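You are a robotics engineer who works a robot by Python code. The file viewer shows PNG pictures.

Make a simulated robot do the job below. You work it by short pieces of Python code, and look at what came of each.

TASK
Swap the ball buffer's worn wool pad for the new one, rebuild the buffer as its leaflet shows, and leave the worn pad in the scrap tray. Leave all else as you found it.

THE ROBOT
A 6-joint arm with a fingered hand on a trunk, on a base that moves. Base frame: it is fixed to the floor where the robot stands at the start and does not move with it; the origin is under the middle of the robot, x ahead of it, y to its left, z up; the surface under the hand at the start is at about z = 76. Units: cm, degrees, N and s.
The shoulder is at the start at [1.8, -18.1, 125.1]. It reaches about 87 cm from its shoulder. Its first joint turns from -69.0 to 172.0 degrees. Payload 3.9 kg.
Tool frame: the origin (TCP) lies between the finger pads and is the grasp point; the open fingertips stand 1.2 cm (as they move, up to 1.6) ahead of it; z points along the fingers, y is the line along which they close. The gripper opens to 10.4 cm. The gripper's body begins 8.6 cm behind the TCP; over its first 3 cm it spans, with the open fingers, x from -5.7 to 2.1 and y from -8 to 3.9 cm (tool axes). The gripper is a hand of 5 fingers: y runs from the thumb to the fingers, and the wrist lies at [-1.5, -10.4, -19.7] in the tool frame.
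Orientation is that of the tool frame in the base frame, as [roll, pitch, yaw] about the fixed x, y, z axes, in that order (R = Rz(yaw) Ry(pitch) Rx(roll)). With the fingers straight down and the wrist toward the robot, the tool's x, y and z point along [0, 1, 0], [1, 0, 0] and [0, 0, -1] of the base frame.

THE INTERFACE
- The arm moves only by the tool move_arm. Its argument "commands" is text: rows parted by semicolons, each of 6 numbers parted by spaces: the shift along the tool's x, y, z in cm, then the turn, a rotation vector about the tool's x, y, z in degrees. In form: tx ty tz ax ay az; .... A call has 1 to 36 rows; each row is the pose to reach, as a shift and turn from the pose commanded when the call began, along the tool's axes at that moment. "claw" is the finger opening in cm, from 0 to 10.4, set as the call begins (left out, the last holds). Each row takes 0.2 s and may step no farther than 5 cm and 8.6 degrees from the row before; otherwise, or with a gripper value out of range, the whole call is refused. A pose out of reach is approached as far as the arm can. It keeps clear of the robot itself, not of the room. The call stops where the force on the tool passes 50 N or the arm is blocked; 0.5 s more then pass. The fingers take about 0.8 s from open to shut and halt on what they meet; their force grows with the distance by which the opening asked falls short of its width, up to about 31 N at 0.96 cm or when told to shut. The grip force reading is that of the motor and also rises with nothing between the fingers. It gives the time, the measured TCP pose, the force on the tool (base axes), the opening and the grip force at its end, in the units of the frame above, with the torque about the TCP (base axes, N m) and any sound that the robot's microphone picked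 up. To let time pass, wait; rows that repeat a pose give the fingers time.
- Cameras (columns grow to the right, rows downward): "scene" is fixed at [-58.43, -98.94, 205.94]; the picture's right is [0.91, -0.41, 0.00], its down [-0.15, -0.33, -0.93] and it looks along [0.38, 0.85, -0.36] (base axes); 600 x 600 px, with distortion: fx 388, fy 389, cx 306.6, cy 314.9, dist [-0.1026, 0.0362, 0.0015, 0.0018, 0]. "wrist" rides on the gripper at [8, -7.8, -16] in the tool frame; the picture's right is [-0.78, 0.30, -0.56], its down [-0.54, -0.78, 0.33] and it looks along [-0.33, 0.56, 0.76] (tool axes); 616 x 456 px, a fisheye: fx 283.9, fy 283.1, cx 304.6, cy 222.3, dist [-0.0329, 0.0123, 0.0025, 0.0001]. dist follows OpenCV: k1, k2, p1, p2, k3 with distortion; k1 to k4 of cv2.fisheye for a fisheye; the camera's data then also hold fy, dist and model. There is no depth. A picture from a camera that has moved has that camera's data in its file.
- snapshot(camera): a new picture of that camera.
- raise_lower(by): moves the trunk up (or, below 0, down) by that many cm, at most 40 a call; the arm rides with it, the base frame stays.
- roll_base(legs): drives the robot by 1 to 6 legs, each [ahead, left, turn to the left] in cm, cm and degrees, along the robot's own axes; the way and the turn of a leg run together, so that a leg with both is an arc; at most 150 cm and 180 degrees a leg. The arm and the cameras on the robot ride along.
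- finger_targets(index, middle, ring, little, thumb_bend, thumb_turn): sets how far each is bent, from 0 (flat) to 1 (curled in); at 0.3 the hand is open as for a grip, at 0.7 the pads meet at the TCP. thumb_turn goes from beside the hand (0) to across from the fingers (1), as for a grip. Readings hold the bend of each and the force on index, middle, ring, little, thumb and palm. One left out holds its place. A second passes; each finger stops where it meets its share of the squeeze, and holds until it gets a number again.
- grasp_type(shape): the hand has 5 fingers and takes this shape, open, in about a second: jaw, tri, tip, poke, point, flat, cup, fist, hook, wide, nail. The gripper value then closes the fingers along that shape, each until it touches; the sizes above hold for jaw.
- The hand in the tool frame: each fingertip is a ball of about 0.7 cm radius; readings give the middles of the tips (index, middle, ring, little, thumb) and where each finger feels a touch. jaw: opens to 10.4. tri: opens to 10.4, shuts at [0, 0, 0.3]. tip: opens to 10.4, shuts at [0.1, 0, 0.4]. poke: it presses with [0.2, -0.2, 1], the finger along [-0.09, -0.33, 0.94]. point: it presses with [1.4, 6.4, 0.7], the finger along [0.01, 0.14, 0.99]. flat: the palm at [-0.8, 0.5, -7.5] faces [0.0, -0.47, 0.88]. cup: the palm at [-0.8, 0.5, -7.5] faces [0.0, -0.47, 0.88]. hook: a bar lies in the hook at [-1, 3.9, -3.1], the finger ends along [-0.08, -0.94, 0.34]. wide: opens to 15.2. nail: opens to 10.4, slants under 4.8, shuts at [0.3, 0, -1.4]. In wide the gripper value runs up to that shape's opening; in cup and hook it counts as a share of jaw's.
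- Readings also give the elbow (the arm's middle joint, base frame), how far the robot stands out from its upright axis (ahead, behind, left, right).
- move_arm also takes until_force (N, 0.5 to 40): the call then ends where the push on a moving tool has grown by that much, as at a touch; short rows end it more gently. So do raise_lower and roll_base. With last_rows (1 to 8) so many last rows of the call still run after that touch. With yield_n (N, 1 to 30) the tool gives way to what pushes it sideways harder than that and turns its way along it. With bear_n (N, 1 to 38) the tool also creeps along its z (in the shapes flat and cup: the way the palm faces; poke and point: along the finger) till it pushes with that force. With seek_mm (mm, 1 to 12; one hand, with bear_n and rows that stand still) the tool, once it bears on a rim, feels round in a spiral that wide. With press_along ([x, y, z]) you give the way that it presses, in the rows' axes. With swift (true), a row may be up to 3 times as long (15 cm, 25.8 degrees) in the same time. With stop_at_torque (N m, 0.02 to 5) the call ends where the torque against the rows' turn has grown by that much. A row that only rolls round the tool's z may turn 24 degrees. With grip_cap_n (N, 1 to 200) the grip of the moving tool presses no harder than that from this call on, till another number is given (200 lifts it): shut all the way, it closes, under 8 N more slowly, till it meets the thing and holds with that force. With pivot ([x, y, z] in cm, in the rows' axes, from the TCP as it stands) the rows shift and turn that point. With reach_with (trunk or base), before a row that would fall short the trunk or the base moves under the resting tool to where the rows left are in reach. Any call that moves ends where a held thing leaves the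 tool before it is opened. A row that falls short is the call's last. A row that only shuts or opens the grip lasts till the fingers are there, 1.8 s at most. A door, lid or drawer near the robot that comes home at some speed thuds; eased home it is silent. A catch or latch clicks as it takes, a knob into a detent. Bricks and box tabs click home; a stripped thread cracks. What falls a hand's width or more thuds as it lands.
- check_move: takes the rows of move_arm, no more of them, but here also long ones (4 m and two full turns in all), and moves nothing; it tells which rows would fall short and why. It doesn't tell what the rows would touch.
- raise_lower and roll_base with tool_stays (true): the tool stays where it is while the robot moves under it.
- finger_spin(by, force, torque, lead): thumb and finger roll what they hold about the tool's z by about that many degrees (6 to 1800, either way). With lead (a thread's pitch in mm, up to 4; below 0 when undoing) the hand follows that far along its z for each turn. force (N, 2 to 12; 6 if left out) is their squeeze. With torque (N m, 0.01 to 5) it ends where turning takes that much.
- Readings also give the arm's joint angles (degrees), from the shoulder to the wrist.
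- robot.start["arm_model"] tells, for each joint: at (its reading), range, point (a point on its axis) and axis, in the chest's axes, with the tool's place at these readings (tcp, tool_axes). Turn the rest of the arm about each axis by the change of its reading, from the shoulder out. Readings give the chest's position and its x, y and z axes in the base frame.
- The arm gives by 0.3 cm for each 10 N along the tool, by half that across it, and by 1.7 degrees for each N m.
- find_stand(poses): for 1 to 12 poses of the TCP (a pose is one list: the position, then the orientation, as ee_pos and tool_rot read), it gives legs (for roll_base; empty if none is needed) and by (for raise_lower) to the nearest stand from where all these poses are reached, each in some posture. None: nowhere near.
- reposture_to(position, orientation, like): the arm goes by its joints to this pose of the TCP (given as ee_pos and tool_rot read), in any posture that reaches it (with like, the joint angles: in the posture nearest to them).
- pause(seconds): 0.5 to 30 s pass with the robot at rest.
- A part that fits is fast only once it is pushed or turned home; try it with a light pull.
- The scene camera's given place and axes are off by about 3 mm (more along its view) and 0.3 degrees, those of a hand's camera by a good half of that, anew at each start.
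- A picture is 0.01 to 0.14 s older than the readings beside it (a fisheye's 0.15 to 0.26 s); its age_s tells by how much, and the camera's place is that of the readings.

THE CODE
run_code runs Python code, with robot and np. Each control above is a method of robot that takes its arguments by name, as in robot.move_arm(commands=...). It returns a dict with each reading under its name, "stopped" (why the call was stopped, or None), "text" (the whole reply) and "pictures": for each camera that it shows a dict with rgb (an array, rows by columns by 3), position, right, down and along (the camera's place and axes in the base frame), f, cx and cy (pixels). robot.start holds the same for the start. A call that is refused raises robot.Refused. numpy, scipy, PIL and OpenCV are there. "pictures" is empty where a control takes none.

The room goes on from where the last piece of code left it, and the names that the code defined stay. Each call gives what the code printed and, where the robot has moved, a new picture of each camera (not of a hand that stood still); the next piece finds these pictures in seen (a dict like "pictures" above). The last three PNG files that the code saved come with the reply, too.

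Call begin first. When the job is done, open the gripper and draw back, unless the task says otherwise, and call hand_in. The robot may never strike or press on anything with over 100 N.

Request:
begin()

```text
The code runs in /workdir/runs/start0.
t: 0.0
ee_pos: [36.53, -30.82, 93.99]
tool_rot: [-180.0, -0.1, 89.9]
ft_force: [0.3, 0.5, 0.0]
ft_torque: [-0.01, 0.01, -0.04]
finger_gap: 10.34
finger_force: 0.1
shape: jaw
bend: [0.3, 0.3, 0.3, 0.3, 0.3, 0.97]
finger forces: [0.0, 0.0, 0.1, 0.0, 0.0, 0.0]
fingertips: [[0.6, 5.77, 0.35], [-1.09, 5.9, 0.46], [-2.77, 5.84, 0.06], [-4.29, 5.66, -1.92], [0.04, -5.86, 0.2]]
joint angles: [-16.4, 54.4, 0.0, 141.4, 28.7, -75.6, 41.0]
elbow: [-1.3, -44.8, 105.82]
trunk travel left (down, up): [-35.5, 10.2]
robot x, y, heading: [-0.07, 0.25, 0.0]
stands out: [44.0, 28.4, 28.4, 53.5]
chest position: [-2.33, -0.28, 125.23]
chest axes: [[0.9996, 0.0001, -0.0286], [0.0, 1.0, 0.0033], [0.0286, -0.0033, 0.9996]]
at 0 s; pictures: scene, wrist
```

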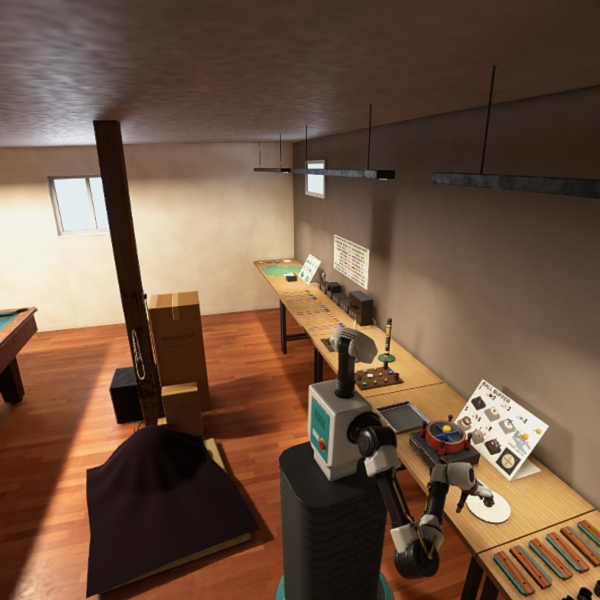

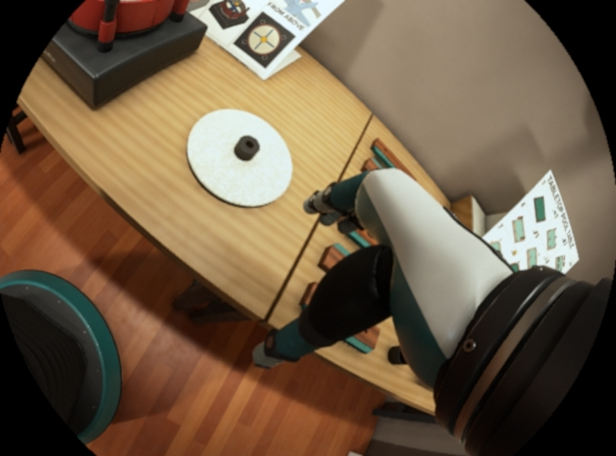

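```python
from PIL import Image
import cv2, json
print(robot.start.keys())
print(robot.start['arm_model'])
for k,v in robot.start['pictures'].items():
    print(k,{a:(b if a!='rgb' else b.shape) for a,b in v.items()})
def crop(p,box,s,name):
    im=Image.fromarray(p['rgb'] if isinstance(p,dict) else p).crop(box)
    im=im.resize((int(im.width*s),int(im.height*s)),Image.LANCZOS); im.save(name)
crop(robot.start['pictures']['scene'],(360,350,570,560),5,'a.png')
crop(robot.start['pictures']['wrist'],(0,0,400,250),2.5,'b.png')
```

```text
dict_keys(['stopped', 'text', 't', 'ee_pos', 'tool_rot', 'ft_force', 'ft_torque', 'finger_gap', 'finger_force', 'shape', 'bend', 'finger forces', 'fingertips', 'joint angles', 'elbow', 'trunk travel left (down, up)', 'robot x, y, heading', 'stands out', 'chest position', 'chest axes', 'pictures', 'arm_model'])
{'at': [-16.36, 54.42, 0.0, 141.4, 28.74, -75.55, 40.96], 'range': [[-66.0, 170.0], [-23.0, 147.0], [0.0, 0.0], [2.0, 144.0], [-164.0, 164.0], [-115.0, 115.0], [-172.0, 172.0]], 'point': [[4.02, -10.74, 0.14], [4.02, -17.71, 0.17], [2.39, -25.8, -5.35], [1.45, -44.69, -19.06], [10.44, -40.04, -18.25], [28.58, -31.58, -10.37], [32.01, -31.6, -14.67]], 'axis': [[-0.0001, -1.0, 0.0033], [-0.9595, 0.001, 0.2818], [0.0, 0.0, 0.0], [0.2291, -0.5793, 0.7823], [0.7268, 0.6364, 0.2584], [0.5122, -0.7529, 0.4133], [0.6244, -0.004, -0.7811]], 'slides': [False, False, False, False, False, False, False], 'tcp': [39.58, -30.18, -29.8], 'tool_axes': [[-0.0003, 1.0, -0.0053], [0.9996, 0.0005, 0.0286], [0.0286, -0.0053, -0.9996]]}
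scene {'position': array([-58.43, -98.94, 205.94]), 'right': array([ 0.9123, -0.4096,  0.    ]), 'down': array([-0.1492, -0.3324, -0.9313]), 'along': array([ 0.3814,  0.8496, -0.3644]), 'f': 388.0, 'cx': 306.6, 'cy': 314.9, 'fy': 389.0, 'dist': array([-0.1026,  0.0362,  0.0015,  0.0018,  0.    ]), 'model': 'radial', 'age_s': 0.09, 'rgb': (600, 600, 3)}
wrist {'position': array([ 28.68, -22.76, 109.96]), 'right': array([ 0.2953, -0.7759,  0.5575]), 'down': array([-0.777 , -0.5344, -0.3325]), 'along': array([ 0.556 , -0.335 , -0.7607]), 'f': 283.9, 'cx': 304.6, 'cy': 222.3, 'fy': 283.1, 'dist': array([-0.0329,  0.0123,  0.0025,  0.0001]), 'model': 'fisheye', 'age_s': 0.183, 'rgb': (456, 616, 3)}
at 0 s; pictures: a.png, b.png
```

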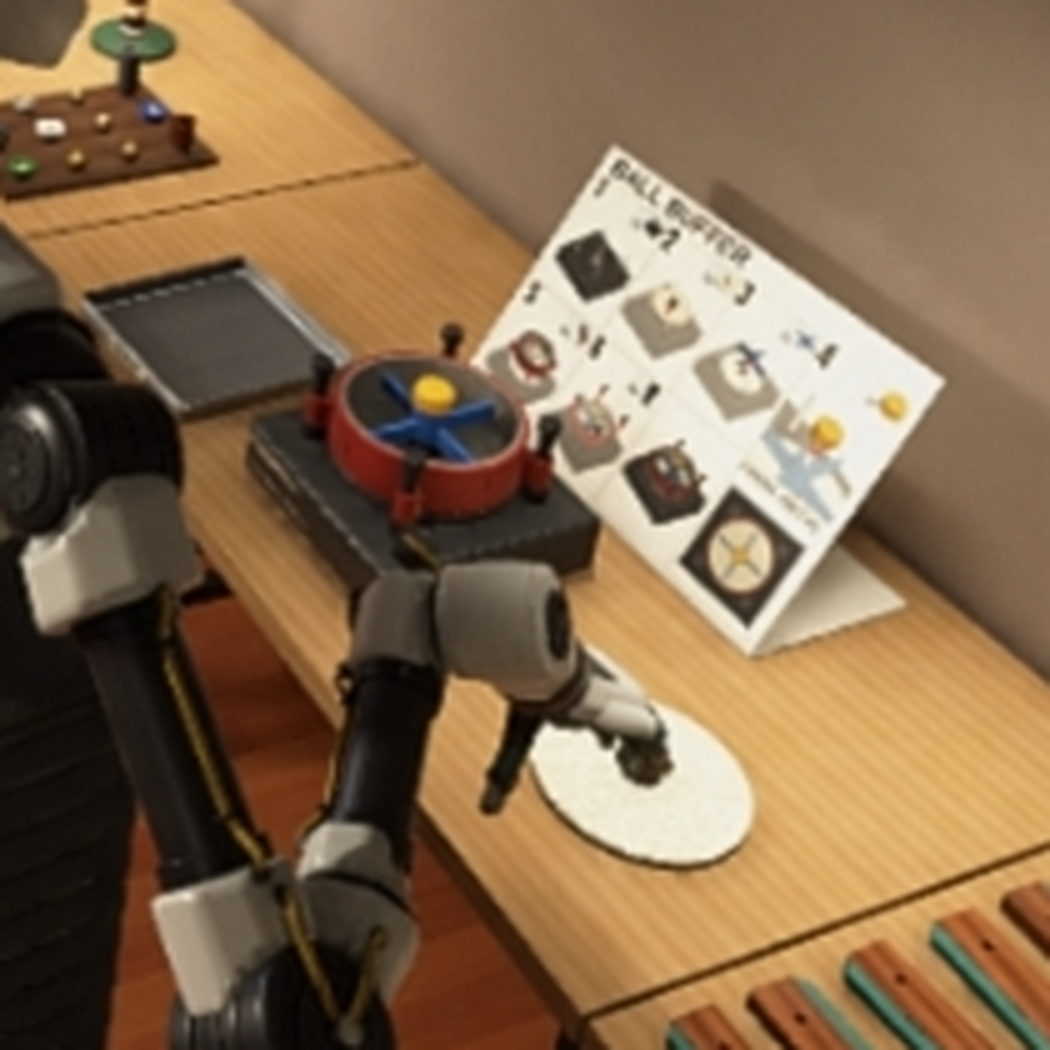

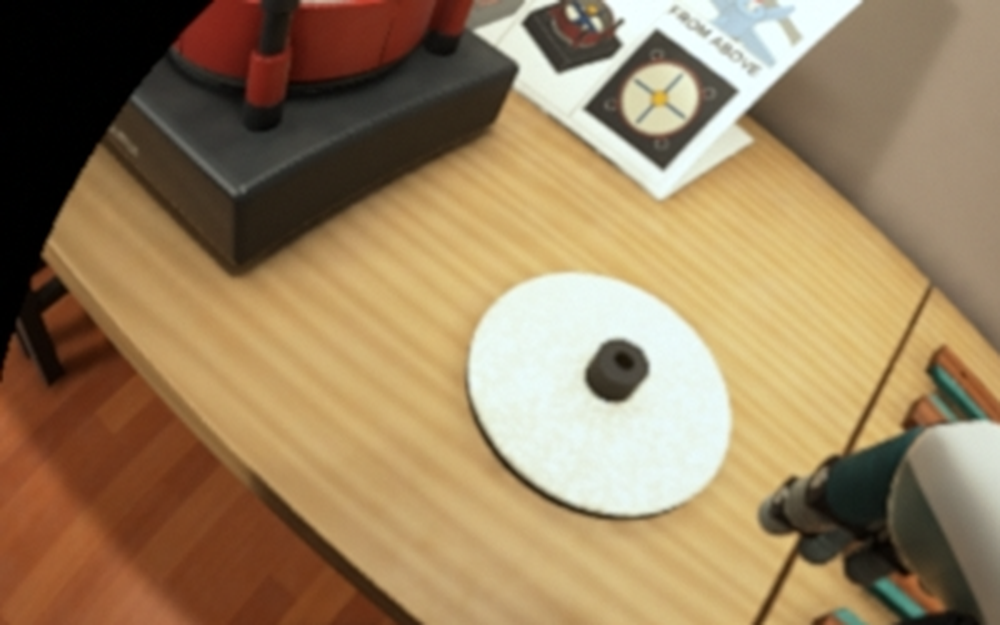

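```python
from scipy.spatial.transform import Rotation as Rot, Slerp
np.set_printoptions(precision=2,suppress=True,linewidth=150)
def ray(p,u,v):
    K=np.array([[p['f'],0,p['cx']],[0,p['fy'],p['cy']],[0,0,1.]])
    if p['model']=='fisheye':
        x=(u-p['cx'])/p['f']; y=(v-p['cy'])/p['fy']; td=np.hypot(x,y); t=td; k=p['dist']
        for _ in range(20):
            t=td/(1+k[0]*t**2+k[1]*t**4+k[2]*t**6+k[3]*t**8)
        d=np.array([np.sin(t)*x/max(td,1e-9),np.sin(t)*y/max(td,1e-9),np.cos(t)])
    else:
        q=cv2.undistortPoints(np.array([[[u,v]]],float),K,np.array(p['dist']))[0,0]
        d=np.array([q[0],q[1],1.]); d/=np.linalg.norm(d)
    return d[0]*p['right']+d[1]*p['down']+d[2]*p['along']
def proj(p,P):
    P=np.atleast_2d(np.array(P,float))-p['position']
    c=np.stack([P@p['right'],P@p['down'],P@p['along']],1)
    if p['model']=='fisheye':
        r=np.hypot(c[:,0],c[:,1]); t=np.arctan2(r,c[:,2]); k=p['dist']
        td=t*(1+k[0]*t**2+k[1]*t**4+k[2]*t**6+k[3]*t**8)
        return np.stack([p['cx']+p['f']*td*c[:,0]/r,p['cy']+p['fy']*td*c[:,1]/r],1)
    K=np.array([[p['f'],0,p['cx']],[0,p['fy'],p['cy']],[0,0,1.]])
    return cv2.projectPoints(c,np.zeros(3),np.zeros(3),K,np.array(p['dist']))[0][:,0]
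def onz(p,u,v,z):
    d=ray(p,u,v); return p['position']+d*(z-p['position'][2])/d[2]
def tri(obs):
    A=np.zeros((3,3));b=np.zeros(3)
    for p,u,v in obs:
        d=ray(p,u,v);d/=np.linalg.norm(d);M=np.eye(3)-np.outer(d,d);A+=M;b+=M@p['position']
    X=np.linalg.solve(A,b)
    return X,[np.round(proj(p,X)[0]-[u,v],1) for p,u,v in obs]
S0=robot.start['pictures']['scene'];W0=robot.start['pictures']['wrist']
def sc(x,y): return (360+x/5-.4,350+y/5-.4)
def wc(x,y): return (x/2.5-.3,y/2.5-.3)
print('leaflet corner',tri([(S0,*sc(752,655)),(W0,*wc(662,198))]))
print('leaflet foot',tri([(S0,*sc(905,603)),(W0,*wc(752,141))]))
print('base corner top',tri([(S0,*sc(598,520)),(W0,*wc(517,66))]))
print('seam front',tri([(S0,*sc(582,1020)),(W0,267,320)]))
print('pad',onz(W0,240,157,77), onz(W0,*wc(625,357),80))
for n,(x,y,z) in dict(knob=(432,390,90),tray1=(85,295,78),tray2=(243,260,78),tray3=(185,412,78),b1=(250,420,82),lf=(460,390,76),lt=(615,148,100),rt=(943,380,100)).items():
    print(n,onz(S0,*sc(x,y),z))
print(onz(W0,*wc(236,272),76),onz(W0,*wc(50,255),76),onz(W0,*wc(930,287),76))
```

```text
leaflet corner (array([ 78.34, -18.13,  75.27]), [array([ 0. , -0.1]), array([-0.1,  0.3])])
leaflet foot (array([ 96.38, -20.36,  75.59]), [array([-0. ,  0.1]), array([ 0., -0.])])
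base corner top (array([72.26, -3.81, 82.12]), [array([-0.2, -0.4]), array([0.3, 1. ])])
seam front (array([ 37.03, -37.97,  75.19]), [array([ 0.2, -0. ]), array([-0.5,  0.3])])
pad [ 55.95 -23.7   77.  ] [ 56.7  -23.56  80.  ]
knob [63.32 10.24 90.  ]
tray1 [52.3  51.58 78.  ]
tray2 [72.86 49.64 78.  ]
tray3 [50.14 29.81 78.  ]
b1 [51.87 21.98 82.  ]
lf [80.75 22.11 76.  ]
lt [ 99.78  23.85 100.  ]
rt [ 95.26 -18.4  100.  ]
[48.98 -0.56 76.  ] [42.43 10.95 76.  ] [ 95.75 -44.85  76.  ]
at 0 s; pictures: none, as the robot has not moved
```

```python
last=robot.start
def RR(rpy): return Rot.from_euler('xyz',rpy,degrees=True)
def cur(): return np.array(last['ee_pos'],float),RR(last['tool_rot'])
def down(yaw=90): return RR([180,0,yaw])
def rep(r):
    print('pos',r['ee_pos'],'rot',r['tool_rot'],'F',r['ft_force'],'T',r['ft_torque'],'gap',r['finger_gap'],'ff',r['finger_force'],'stop',r['stopped'])
def do(name,quiet=False,**k):
    global last
    r=getattr(robot,name)(**k)
    if 'ee_pos' in r: last=r
    if not quiet: rep(r)
    for l in r['text'].split('\n'):
        key=l.split(':')[0]
        if key not in ('t','ee_pos','tool_rot','ft_force','ft_torque','finger_gap','finger_force','shape','bend','finger forces','fingertips','joint angles','elbow','trunk travel left (down, up)','robot x, y, heading','stands out','chest position','chest axes') and l.strip(): print('   >>',l)
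    return r
def rows_to(wps,step=3.,astep=6.,p0=None,R0=None):
    if p0 is None: p0,R0=cur()
    rows=[];pa,Ra=p0,R0
    for pb,Rb in wps:
        pb=np.array(pb,float) if pb is not None else pa
        Rb=Ra if Rb is None else Rb
        dr=(Ra.inv()*Rb).as_rotvec()
        n=max(1,int(np.ceil(max(np.linalg.norm(pb-pa)/step,np.degrees(np.linalg.norm(dr))/astep))))
        for i in range(1,n+1):
            p=pa+(pb-pa)*i/n; R=Ra*Rot.from_rotvec(dr*i/n)
            rows.append(np.r_[R0.inv().apply(p-p0),(R0.inv()*R).as_rotvec(degrees=True)])
        pa,Ra=pb,Rb
    return rows
def fmt(rows): return '; '.join(' '.join('%.3f'%x for x in r) for r in rows)
def chk(*wps):
    r=robot.check_move(commands=fmt(rows_to(wps,step=8,astep=20))); print(r['text']); return r
def go(p=None,R=None,step=3.,astep=6.,hold=0,quiet=False,**k):
    rows=rows_to([(p,R)],step,astep); rows+= [rows[-1]]*hold
    assert len(rows)<=36,len(rows)
    return do('move_arm',quiet=quiet,commands=fmt(rows),**k)
def snap(c='wrist'):
    r=robot.snapshot(camera=c); return r['pictures'][c]
def full(p,name,s=2): crop(p,(0,0,p['rgb'].shape[1],p['rgb'].shape[0]),s,name)
chk(((40,-25,110),down(90)),((58,-2,110),down(120)))
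```

```text
would fall short: row 1, 2, 3, 4, 5, 6, 7 (row 1: joint 3 at its end (1 is at the shoulder); short by 1.0 cm and 0.0 degrees; no clear posture reaches the last pose from here; it does with the base 7.1 cm ahead and 7.1 to the left; it does with the tool turned by [4.0, 14.0, 0.0] degrees about the base axes; with reach_with the robot looks for a place from which the rows are in reach)
fingertips at the last pose, as now bent (base frame): [[62.7, 1.7, 109.7], [63.6, 0.3, 109.6], [64.5, -1.2, 110.0], [65.0, -2.6, 111.9], [52.9, -4.7, 109.8]]
at 0 s; pictures: scene, wrist
```

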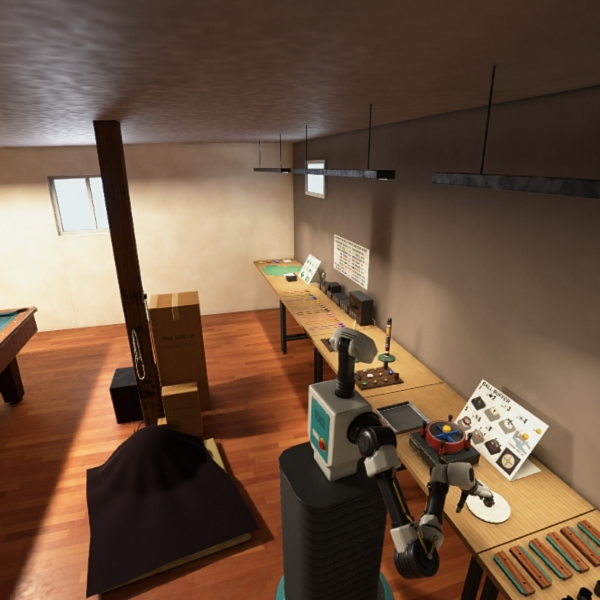

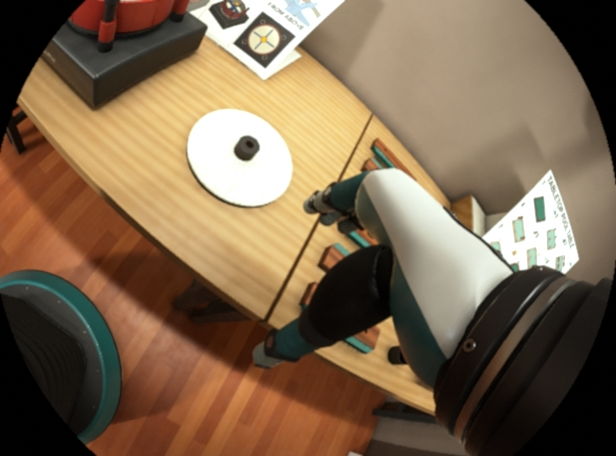

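```python
from scipy.optimize import least_squares
AM=robot.start['arm_model']; JI=[0,1,3,4,5,6]
at=np.array(AM['at']);rng=np.array(AM['range']);PT=np.array(AM['point']);AX=np.array(AM['axis'])
TA=np.array(AM['tool_axes']).T
def fk(q,cp=None,ca=None,pts=False):
    if cp is None: cp=np.array(last['chest position']);ca=np.array(last['chest axes']).T
    R=np.eye(3);t=np.zeros(3);P=[]
    for j in JI:
        P.append(R@PT[j]+t)
        Rj=Rot.from_rotvec(AX[j]/np.linalg.norm(AX[j])*np.radians(q[j]-at[j])).as_matrix()
        t=t+R@(PT[j]-Rj@PT[j]);R=R@Rj
    p=ca@(R@np.array(AM['tcp'])+t)+cp
    if pts: return [ca@x+cp for x in P]+[p]
    return p,Rot.from_matrix(ca@R@TA)
def ik(p,R,q0=None,off=(0,0,0),cp=None,ca=None):
    if cp is None: cp=np.array(last['chest position'])+off;ca=np.array(last['chest axes']).T
    q0=np.array(last['joint angles'] if q0 is None else q0,float)
    def f(x):
        q=np.zeros(7);q[JI]=x;a,b=fk(q,cp,ca)
        return np.r_[a-p,(b*R.inv()).as_rotvec()*30]
    s=least_squares(f,np.clip(q0[JI],rng[JI,0]+.01,rng[JI,1]-.01),bounds=(rng[JI,0],rng[JI,1]))
    q=np.zeros(7);q[JI]=s.x
    return q,np.linalg.norm(s.fun)
print(fk(last['joint angles'])[0],fk(last['joint angles'],pts=True))
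for off in [(0,0,0),(0,0,10),(0,20,10),(0,20,0)]:
  print(off)
  for p in [(62,10,90),(62,10,105),(56,-24,80),(60,40,80)]:
    for y in (60,90,120,150):
        q,e=ik(np.array(p,float),down(y),off=off);print('  ',p,y,q.round(),round(e,2))
```

```text
[ 36.35 -30.37  94.18] [array([  1.69, -11.02, 125.22]), array([  1.69, -17.99, 125.23]), array([ -1.44, -44.9 , 105.98]), array([  7.57, -40.25, 106.55]), array([ 25.93, -31.82, 113.92]), array([ 29.23, -31.83, 109.53]), array([ 36.35, -30.37,  94.18])]
(0, 0, 0)
   (62, 10, 90) 60 [ 72. -23.   0.   2. -30. -54.  63.] 11.94
   (62, 10, 90) 90 [ 73. -23.   0.   2. -15. -45.  26.] 9.29
   (62, 10, 90) 120 [ 53. -23.   0.  45.   1. -65. -17.] 5.52
   (62, 10, 90) 150 [ 56. -23.   0.  43.  14. -73. -45.] 1.17
   (62, 10, 105) 60 [ 90. -23.   0.   2. -17. -72.  54.] 13.22
   (62, 10, 105) 90 [ 71. -23.   0.  40.  -9. -81.  17.] 10.82
   (62, 10, 105) 120 [ 65. -23.   0.  54.   4. -86. -13.] 6.75
   (62, 10, 105) 150 [ 67. -23.   0.  52.  16. -91. -37.] 2.33
   (56, -24, 80) 60 [ 22.  -5.   0.  79. -24. -68.  33.] 0.0
   (56, -24, 80) 90 [ 21.   2.   0.  85.   2. -68.  -0.] 0.0
   (56, -24, 80) 120 [ 25.  10.   0.  82.  28. -74. -32.] 0.0
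   (56, -24, 80) 150 [ 35.  13.   0.  68.  44. -85. -63.] 0.0
   (60, 40, 80) 60 [ 61. -23.   0.   4.   0. -32.  39.] 34.89
   (60, 40, 80) 90 [  59.  -23.    0.    5.  164.   21. -154.] 21.81
   (60, 40, 80) 120 [  58.  -23.    0.    2.  164.   12. -172.] 21.52
   (60, 40, 80) 150 [ 64. -23.   0.   2.  60. -39. -84.] 22.96
(0, 0, 10)
   (62, 10, 90) 60 [ 58. -23.   0.   2. -52. -40.  79.] 9.62
   (62, 10, 90) 90 [ 60. -23.   0.   2. -34. -30.  40.] 6.63
   (62, 10, 90) 120 [ 65. -23.   0.   2.   1. -32. -14.] 3.09
   (62, 10, 90) 150 [ 62. -22.   0.  14.  19. -49. -52.] 0.26
   (62, 10, 105) 60 [ 78. -23.   0.   2. -25. -60.  58.] 12.66
   (62, 10, 105) 90 [ 63. -23.   0.  35. -12. -67.  17.] 10.24
   (62, 10, 105) 120 [ 56. -23.   0.  50.   2. -73. -16.] 6.18
   (62, 10, 105) 150 [ 59. -23.   0.  48.  14. -80. -43.] 1.81
   (56, -24, 80) 60 [ 23.  -4.   0.  59. -28. -50.  43.] 0.0
   (56, -24, 80) 90 [ 21.   2.   0.  66.   2. -49.  -1.] 0.0
   (56, -24, 80) 120 [ 27.   8.   0.  62.  31. -57. -41.] 0.0
   (56, -24, 80) 150 [ 41.  11.   0.  39.  46. -68. -79.] 0.0
   (60, 40, 80) 60 [  43.  -23.    0.    2. -147.   -6.  172.] 28.27
   (60, 40, 80) 90 [  50.  -23.    0.    9.  164.   16. -157.] 21.87
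   (60, 40, 80) 120 [  52.  -23.    0.    2.  162.    6. -172.] 21.17
   (60, 40, 80) 150 [ 56. -23.   0.   2.  68. -30. -98.] 23.63
(0, 20, 10)
   (62, 10, 90) 60 [ 35. -19.   0.  53. -42. -61.  49.] 0.0
   (62, 10, 90) 90 [ 33. -15.   0.  64. -17. -59.   8.] 0.0
   (62, 10, 90) 120 [ 36.  -9.   0.  64.  10. -65. -29.] 0.0
   (62, 10, 90) 150 [ 47.  -4.   0.  48.  29. -74. -61.] 0.0
   (62, 10, 105) 60 [ 42. -23.   0.  71. -41. -82.  35.] 0.0
   (62, 10, 105) 90 [ 40. -18.   0.  80. -18. -82.   3.] 0.0
   (62, 10, 105) 120 [ 43. -10.   0.  81.   7. -88. -24.] 0.0
   (62, 10, 105) 150 [ 50.  -4.   0.  70.  28. -96. -49.] 0.0
   (56, -24, 80) 60 [ 30.  17.   0.  45.  -1. -41.  27.] 0.0
   (56, -24, 80) 90 [ 33.  22.   0.  43.  34. -42. -24.] 0.0
   (56, -24, 80) 120 [ 48.  26.   0.  20.  57. -53. -74.] 1.63
   (56, -24, 80) 150 [ 50.  27.   0.  20.  56. -68. -99.] 5.44
   (60, 40, 80) 60 [ 42. -23.   0.   2. -97. -25. 121.] 14.86
   (60, 40, 80) 90 [  43.  -23.    0.    2. -108.  -13.  108.] 9.87
   (60, 40, 80) 120 [ 54. -23.   0.   6.  18. -22. -33.] 10.02
   (60, 40, 80) 150 [ 55. -23.   0.  10.  29. -36. -65.] 8.08
(0, 20, 0)
   (62, 10, 90) 60 [ 38. -22.   0.  67. -41. -76.  38.] 0.0
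   (62, 10, 90) 90 [ 36. -17.   0.  77. -18. -75.   4.] 0.0
   (62, 10, 90) 120 [ 39. -10.   0.  77.   8. -81. -25.] 0.0
   (62, 10, 90) 150 [ 48.  -4.   0.  65.  28. -90. -52.] 0.0
   (62, 10, 105) 60 [ 52. -23.   0.  74. -39. -94.  30.] 0.48
   (62, 10, 105) 90 [ 50. -19.   0.  84. -18. -95.   2.] 0.0
   (62, 10, 105) 120 [  52.  -11.    0.   84.    7. -101.  -20.] 0.0
   (62, 10, 105) 150 [  58.   -4.    0.   74.   29. -107.  -42.] 0.0
   (56, -24, 80) 60 [ 26.  21.   0.  70.   3. -61.  26.] 0.0
   (56, -24, 80) 90 [ 26.  27.   0.  70.  31. -60. -11.] 0.0
   (56, -24, 80) 120 [ 37.  31.   0.  54.  53. -69. -52.] 0.0
   (56, -24, 80) 150 [ 58.  29.   0.  20.  53. -79. -94.] 1.79
   (60, 40, 80) 60 [ 48. -23.   0.   2. -90. -24. 114.] 17.52
   (60, 40, 80) 90 [ 61. -23.   0.   2. -13. -27.  23.] 14.87
   (60, 40, 80) 120 [ 65. -23.   0.   2.  20. -31. -29.] 10.37
   (60, 40, 80) 150 [ 66. -23.   0.   5.  31. -43. -60.] 6.83
at 0 s; pictures: none, as the robot has not moved
```

```python
print(onz(S0,257,530,0),onz(S0,215,440,0),onz(S0,205,410,0), onz(S0,283,353,0))
do('raise_lower',by=9)
r=do('roll_base',legs=[[5,28,0]])
print(r['text'])
```

```text
[-17.98  65.56   0.  ] [-23.44 159.68   0.  ] [-23.06 204.34   0.  ] [ 82.2  281.55   0.  ]
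pos [36.5, -30.84, 102.78] rot [-180.0, -0.1, 89.9] F [-0.1, 0.2, 0.4] T [-0.01, 0.01, -0.05] gap 10.34 ff 0.1 stop None
pos [41.35, -2.84, 103.03] rot [-180.0, -0.1, 90.0] F [0.2, 0.2, 0.2] T [0.0, 0.0, 0.0] gap 10.34 ff 0.1 stop None
t: 4.4
ee_pos: [41.35, -2.84, 103.03]
tool_rot: [-180.0, -0.1, 90.0]
ft_force: [0.2, 0.2, 0.2]
ft_torque: [0.0, 0.0, 0.0]
finger_gap: 10.34
finger_force: 0.1
shape: jaw
bend: [0.3, 0.3, 0.3, 0.3, 0.3, 0.97]
finger forces: [0.1, 0.0, 0.0, 0.1, 0.0, 0.0]
fingertips: [[0.6, 5.77, 0.35], [-1.09, 5.9, 0.46], [-2.77, 5.84, 0.06], [-4.29, 5.66, -1.92], [0.04, -5.86, 0.2]]
joint angles: [-13.9, 48.2, 0.0, 139.9, 28.5, -79.7, 35.3]
elbow: [3.5, -14.62, 112.08]
trunk travel left (down, up): [-44.6, 1.2]
robot x, y, heading: [4.65, 27.91, -0.1]
stands out: [44.1, 30.3, 28.4, 51.2]
chest position: [2.0, 27.57, 134.21]
chest axes: [[1.0, 0.0001, -0.0003], [-0.0001, 1.0, 0.0031], [0.0003, -0.0031, 1.0]]
at 4 s; pictures: scene, wrist
```

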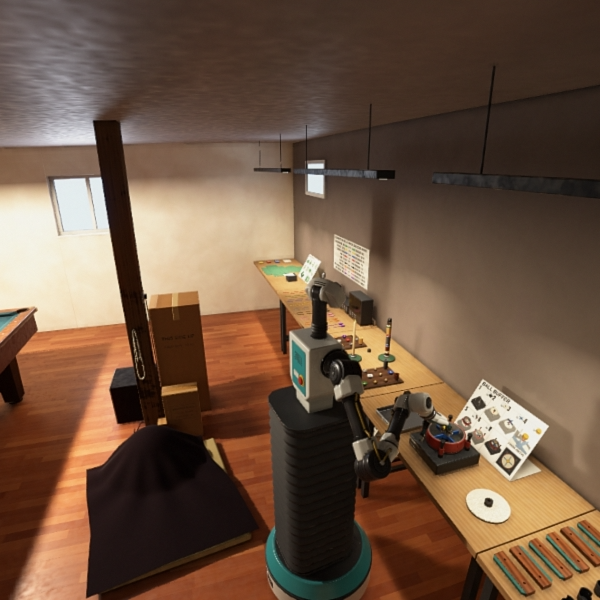

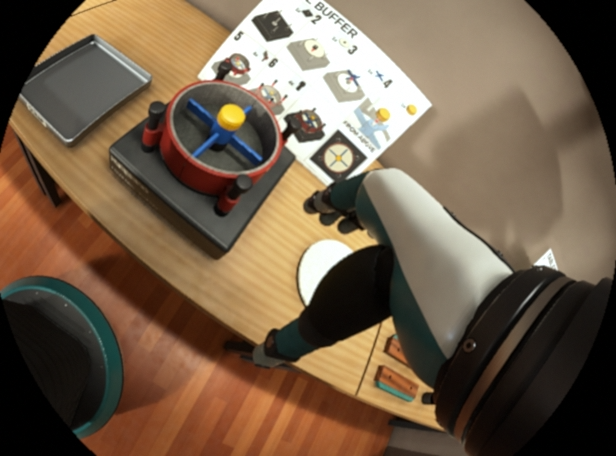

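```python
W1=seen['wrist']; crop(W1,(90,60,330,270),4.5,'a.png')
print(tri([(S0,*sc(432,385)),(W1,231,114)]))
for a,b in [((452,335),(293,119)),((322,362),(156,108)),((415,460),(243,182)),((550,425),(293,119))]:
    print(tri([(S0,*sc(*a)),(W1,*b)]))
Rv=Rot.from_euler('y',-15,degrees=True)*down(110)
print(ik(np.array([68,-4,106.]),Rv))
chk(((68,-4,106),Rv))
```

```text
(array([61.61,  8.99, 91.76]), [array([-0.4,  0.5]), array([ 1.2, -1.6])])
(array([ 55.91,   2.87, 102.55]), [array([-1.1,  1.8]), array([ 5.1, -7.6])])
(array([55.64, 17.33, 90.91]), [array([-0.1,  0.1]), array([ 0.4, -0.3])])
(array([53.99,  2.45, 90.73]), [array([-0.1,  0.1]), array([ 0.4, -0.4])])
(array([69.55,  1.19, 90.44]), [array([ 0.3, -0.4]), array([-0.8,  1.2])])
(array([ 34.39,  19.95,   0.  ,  87.2 ,  32.75, -72.05, -21.13]), np.float64(1.1213749661268078e-11))
every row is in reach
fingertips at the last pose, as now bent (base frame): [[73.3, -1.1, 107.1], [74.0, -2.7, 107.2], [74.5, -4.3, 107.7], [74.3, -5.8, 109.6], [62.9, -5.7, 104.4]]
at 4 s; pictures: scene, wrist, a.png
```

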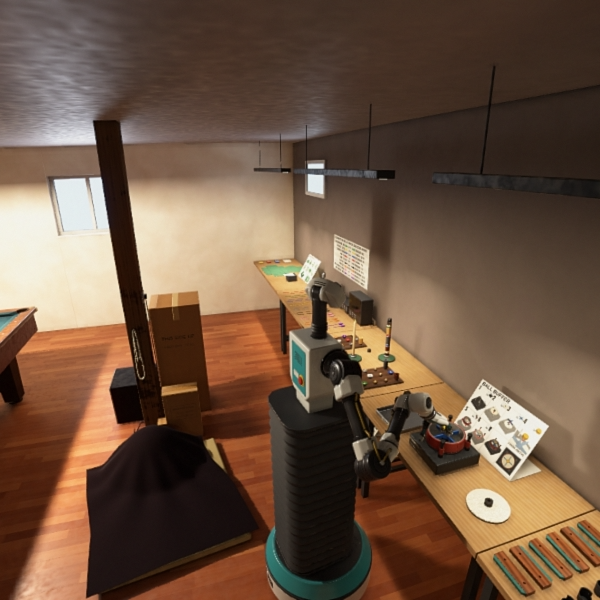

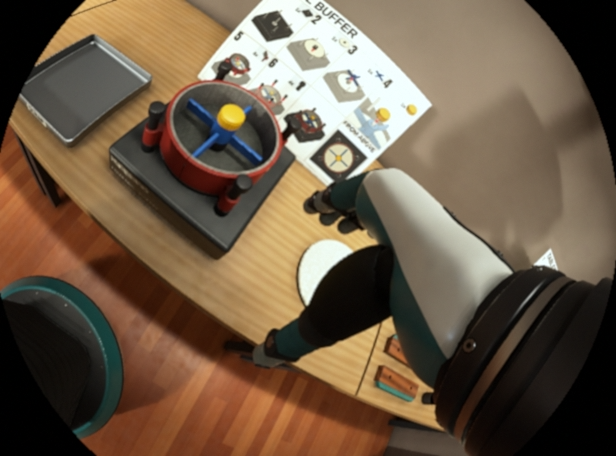

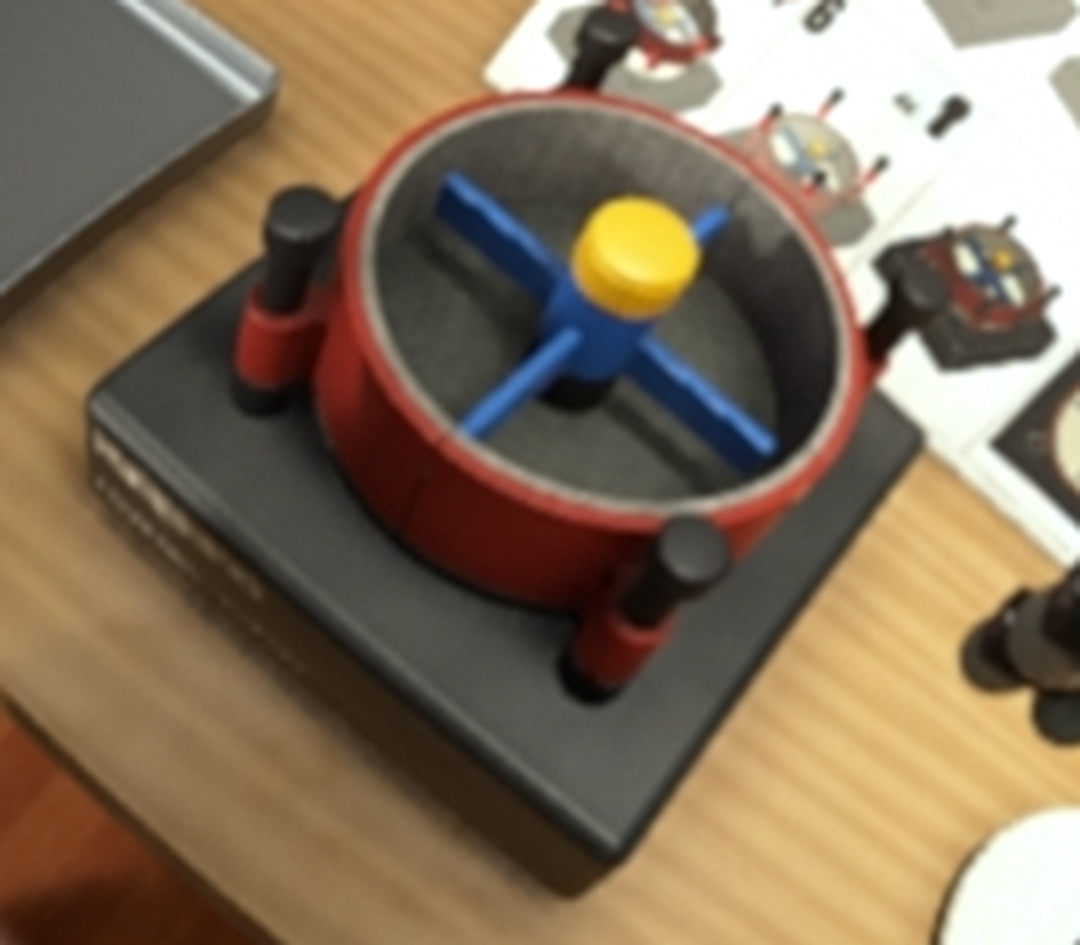

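```python
r=go((68,-4,104),Rv)
W2=snap(); full(W2,'a.png')
```

```text
pos [68.26, -3.77, 104.12] rot [165.9, 5.1, 109.3] F [-0.1, -0.4, -0.3] T [-0.03, 0.01, 0.0] gap 10.37 ff 0.1 stop None
   >> joints allow a turn about the tool's z of: [150.0, -70.0]
at 7 s; pictures: scene, wrist, a.png
```

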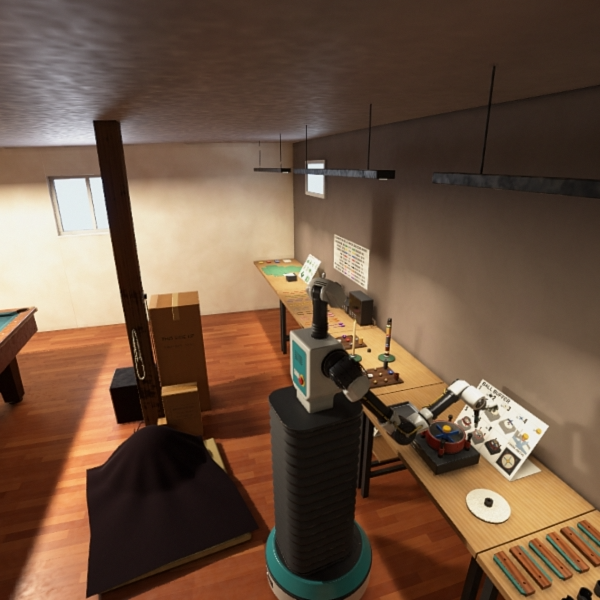

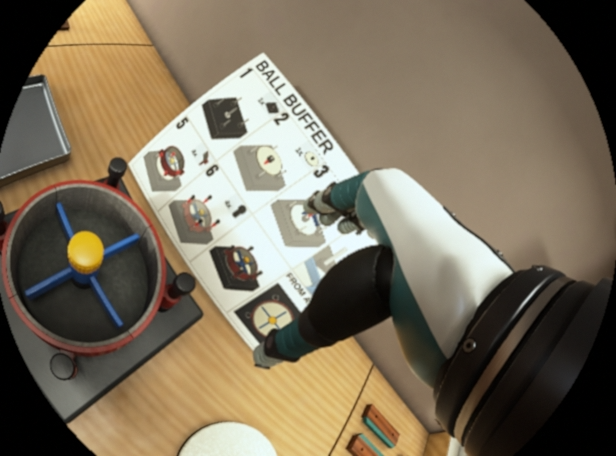

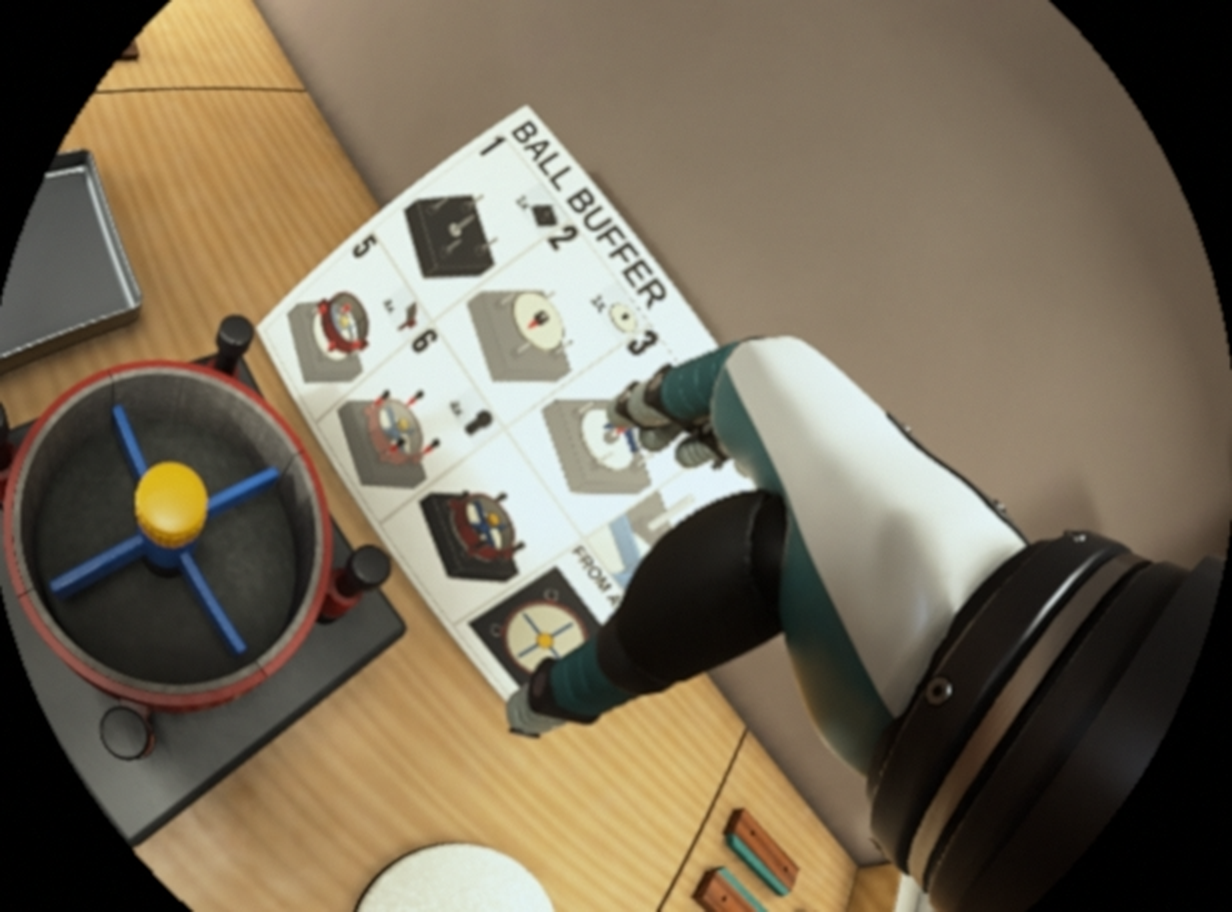

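```python
TL=tri([(S0,*sc(615,146)),(W2,263.5,52.5)]);print(TL)
TR=tri([(S0,*sc(945,380)),(W1,431.5,103.5)]);print(TR)
BL=tri([(W1,197.5,77),(W2,128.5,164.5)]);print(BL)
BR=np.array([78.34,-18.13,75.4])
TL=TL[0];TR=TR[0];BL=BL[0]
def rect(p,O,ex,ey,w,h,s,name=None,x0=0,y0=0):
    X,Y=np.meshgrid(x0+(np.arange(int(w*s))+.5)/s,y0+(np.arange(int(h*s))+.5)/s)
    P=O+X.reshape(-1,1)*ex+Y.reshape(-1,1)*ey
    uv=proj(p,P).reshape(X.shape+(2,)).astype(np.float32)
    im=cv2.remap(p['rgb'],uv[...,0],uv[...,1],cv2.INTER_CUBIC)
    if name: Image.fromarray(im).save(name)
    return im
lex=(TR-TL+BR-BL);lex/=np.linalg.norm(lex);ley=(BL-TL+BR-TR);ley-=lex*(ley@lex);ley/=np.linalg.norm(ley)
ln=np.cross(ley,lex);print(lex,ley,ln,np.linalg.norm(TR-TL),np.linalg.norm(BL-TL))
rect(W2,TL,lex,ley,44,32,28,'a.png',-1,-1)
rect(W1,TL,lex,ley,44,32,28,'b.png',-1,-1);
```

```text
(array([ 97.14,  22.09, 102.14]), [array([-0.3, -0.5]), array([0.2, 1.6])])
(array([ 92.13, -20.21, 102.2 ]), [array([-0. ,  0.2]), array([ 0.1, -0.2])])
(array([81.65, 23.57, 75.69]), [array([-0.4, -1.3]), array([0.1, 1.8])])
[-0.1 -1.  -0. ] [-0.48  0.05 -0.87] [-0.87  0.08  0.48] 42.59523255396829 30.695719221048694
at 7 s; pictures: a.png, b.png
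```

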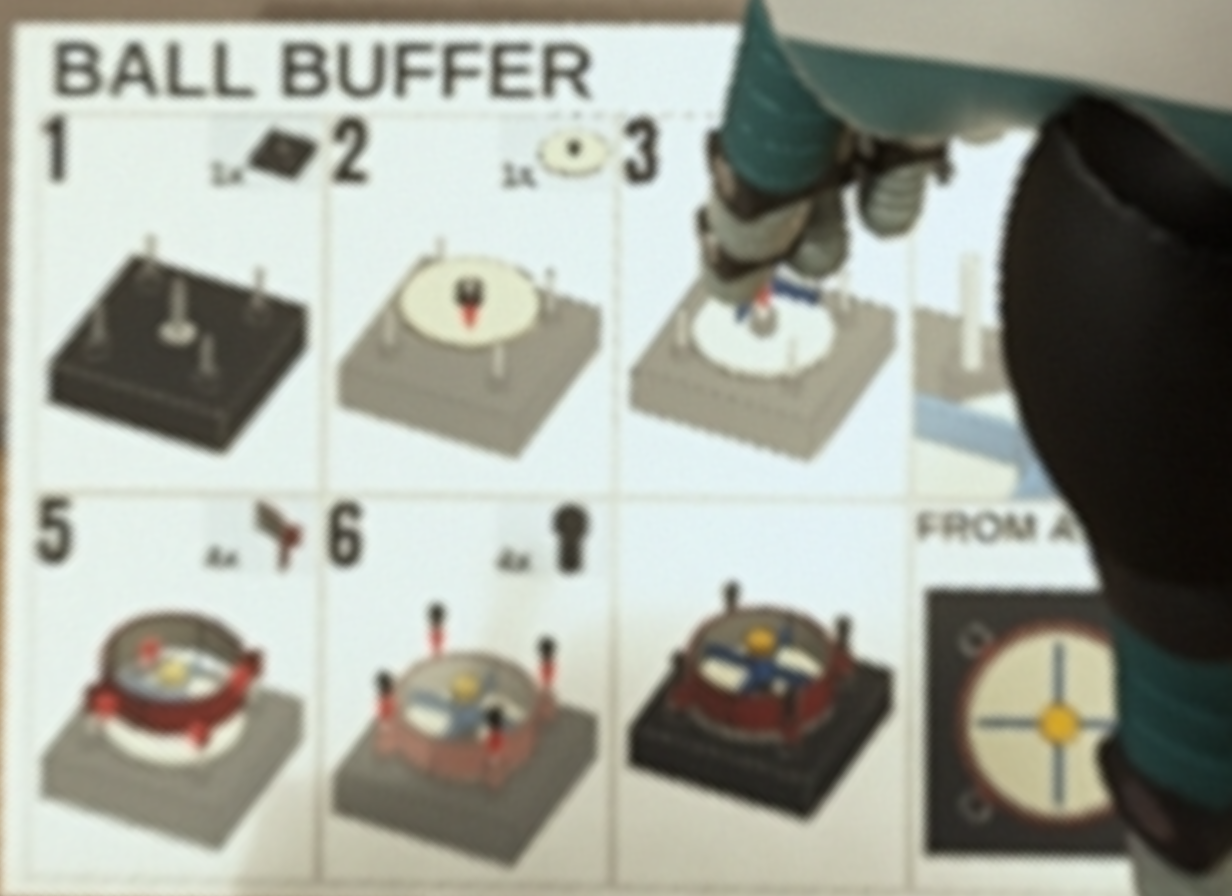

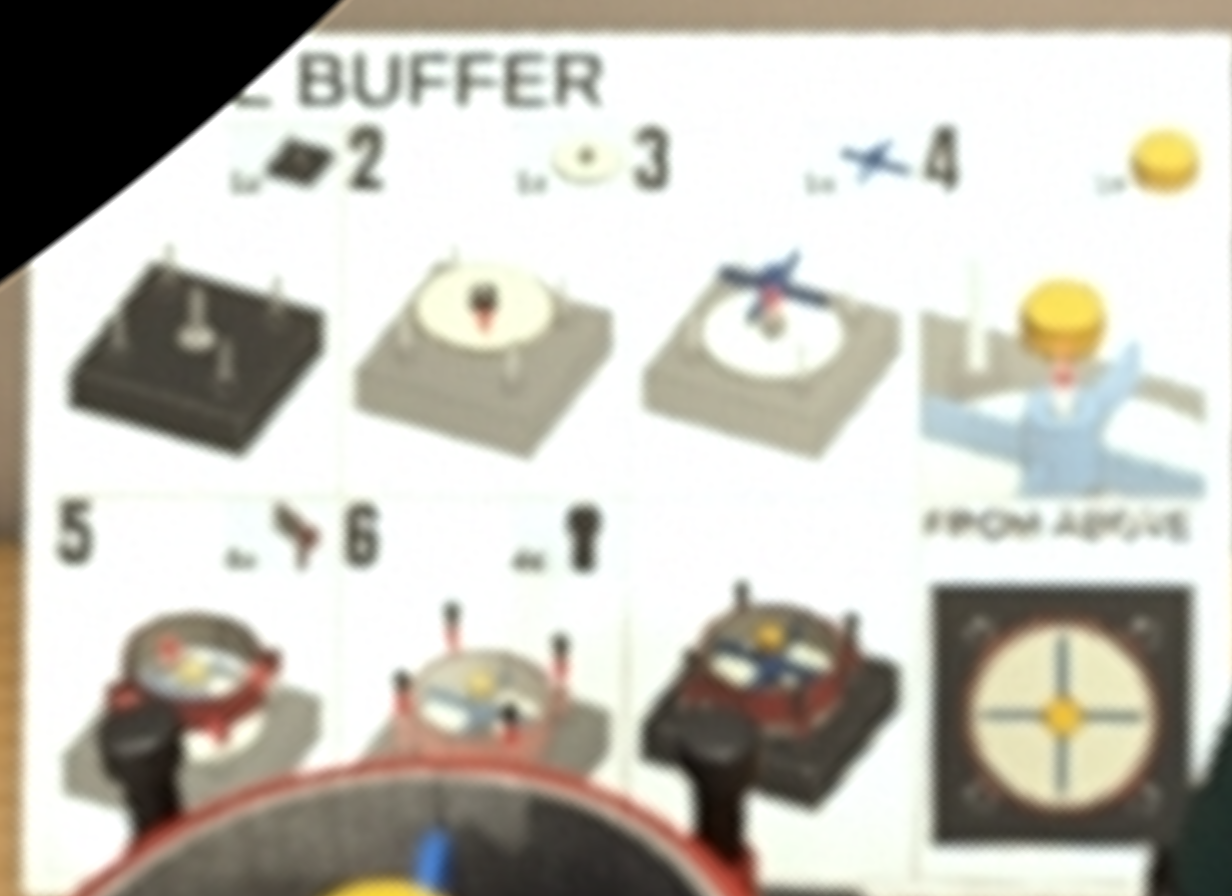

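```python
import time
Rv=down(100)
print(ik(np.array([77,-10,95.]),Rv))
go((74,-10,102),Rv,claw=3)
go((77,-10,94),Rv)
W3=snap(); 
rect(W3,TL,lex,ley,44,32,28,'a.png',-1,-1);
rect(W3,TL,lex,ley,24,16,55,'b.png',0,15);
```

```text
(array([ 66.22,  14.94,   0.  ,  15.35,  24.92, -46.44, -32.72]), np.float64(3.1969257413540833))
pos [73.97, -10.05, 101.85] rot [179.9, 0.1, 100.4] F [0.6, -0.2, -0.1] T [-0.01, 0.02, 0.02] gap 2.98 ff 0.0 stop None
   >> joints allow a turn about the tool's z of: [70.0, 0.0]
pos [74.73, -9.99, 99.89] rot [179.9, 0.1, 100.4] F [-0.6, -1.1, 0.4] T [0.03, 0.0, 0.02] gap 2.97 ff 0.0 stop None
   >> out of reach, approached as far as the arm can: row 1 (row 1: the arm is stretched; short by 0.9 cm and 0.0 degrees)
   >> joints allow a turn about the tool's z of: [60.0, 0.0]
at 10 s; pictures: scene, wrist, a.png, b.png
```

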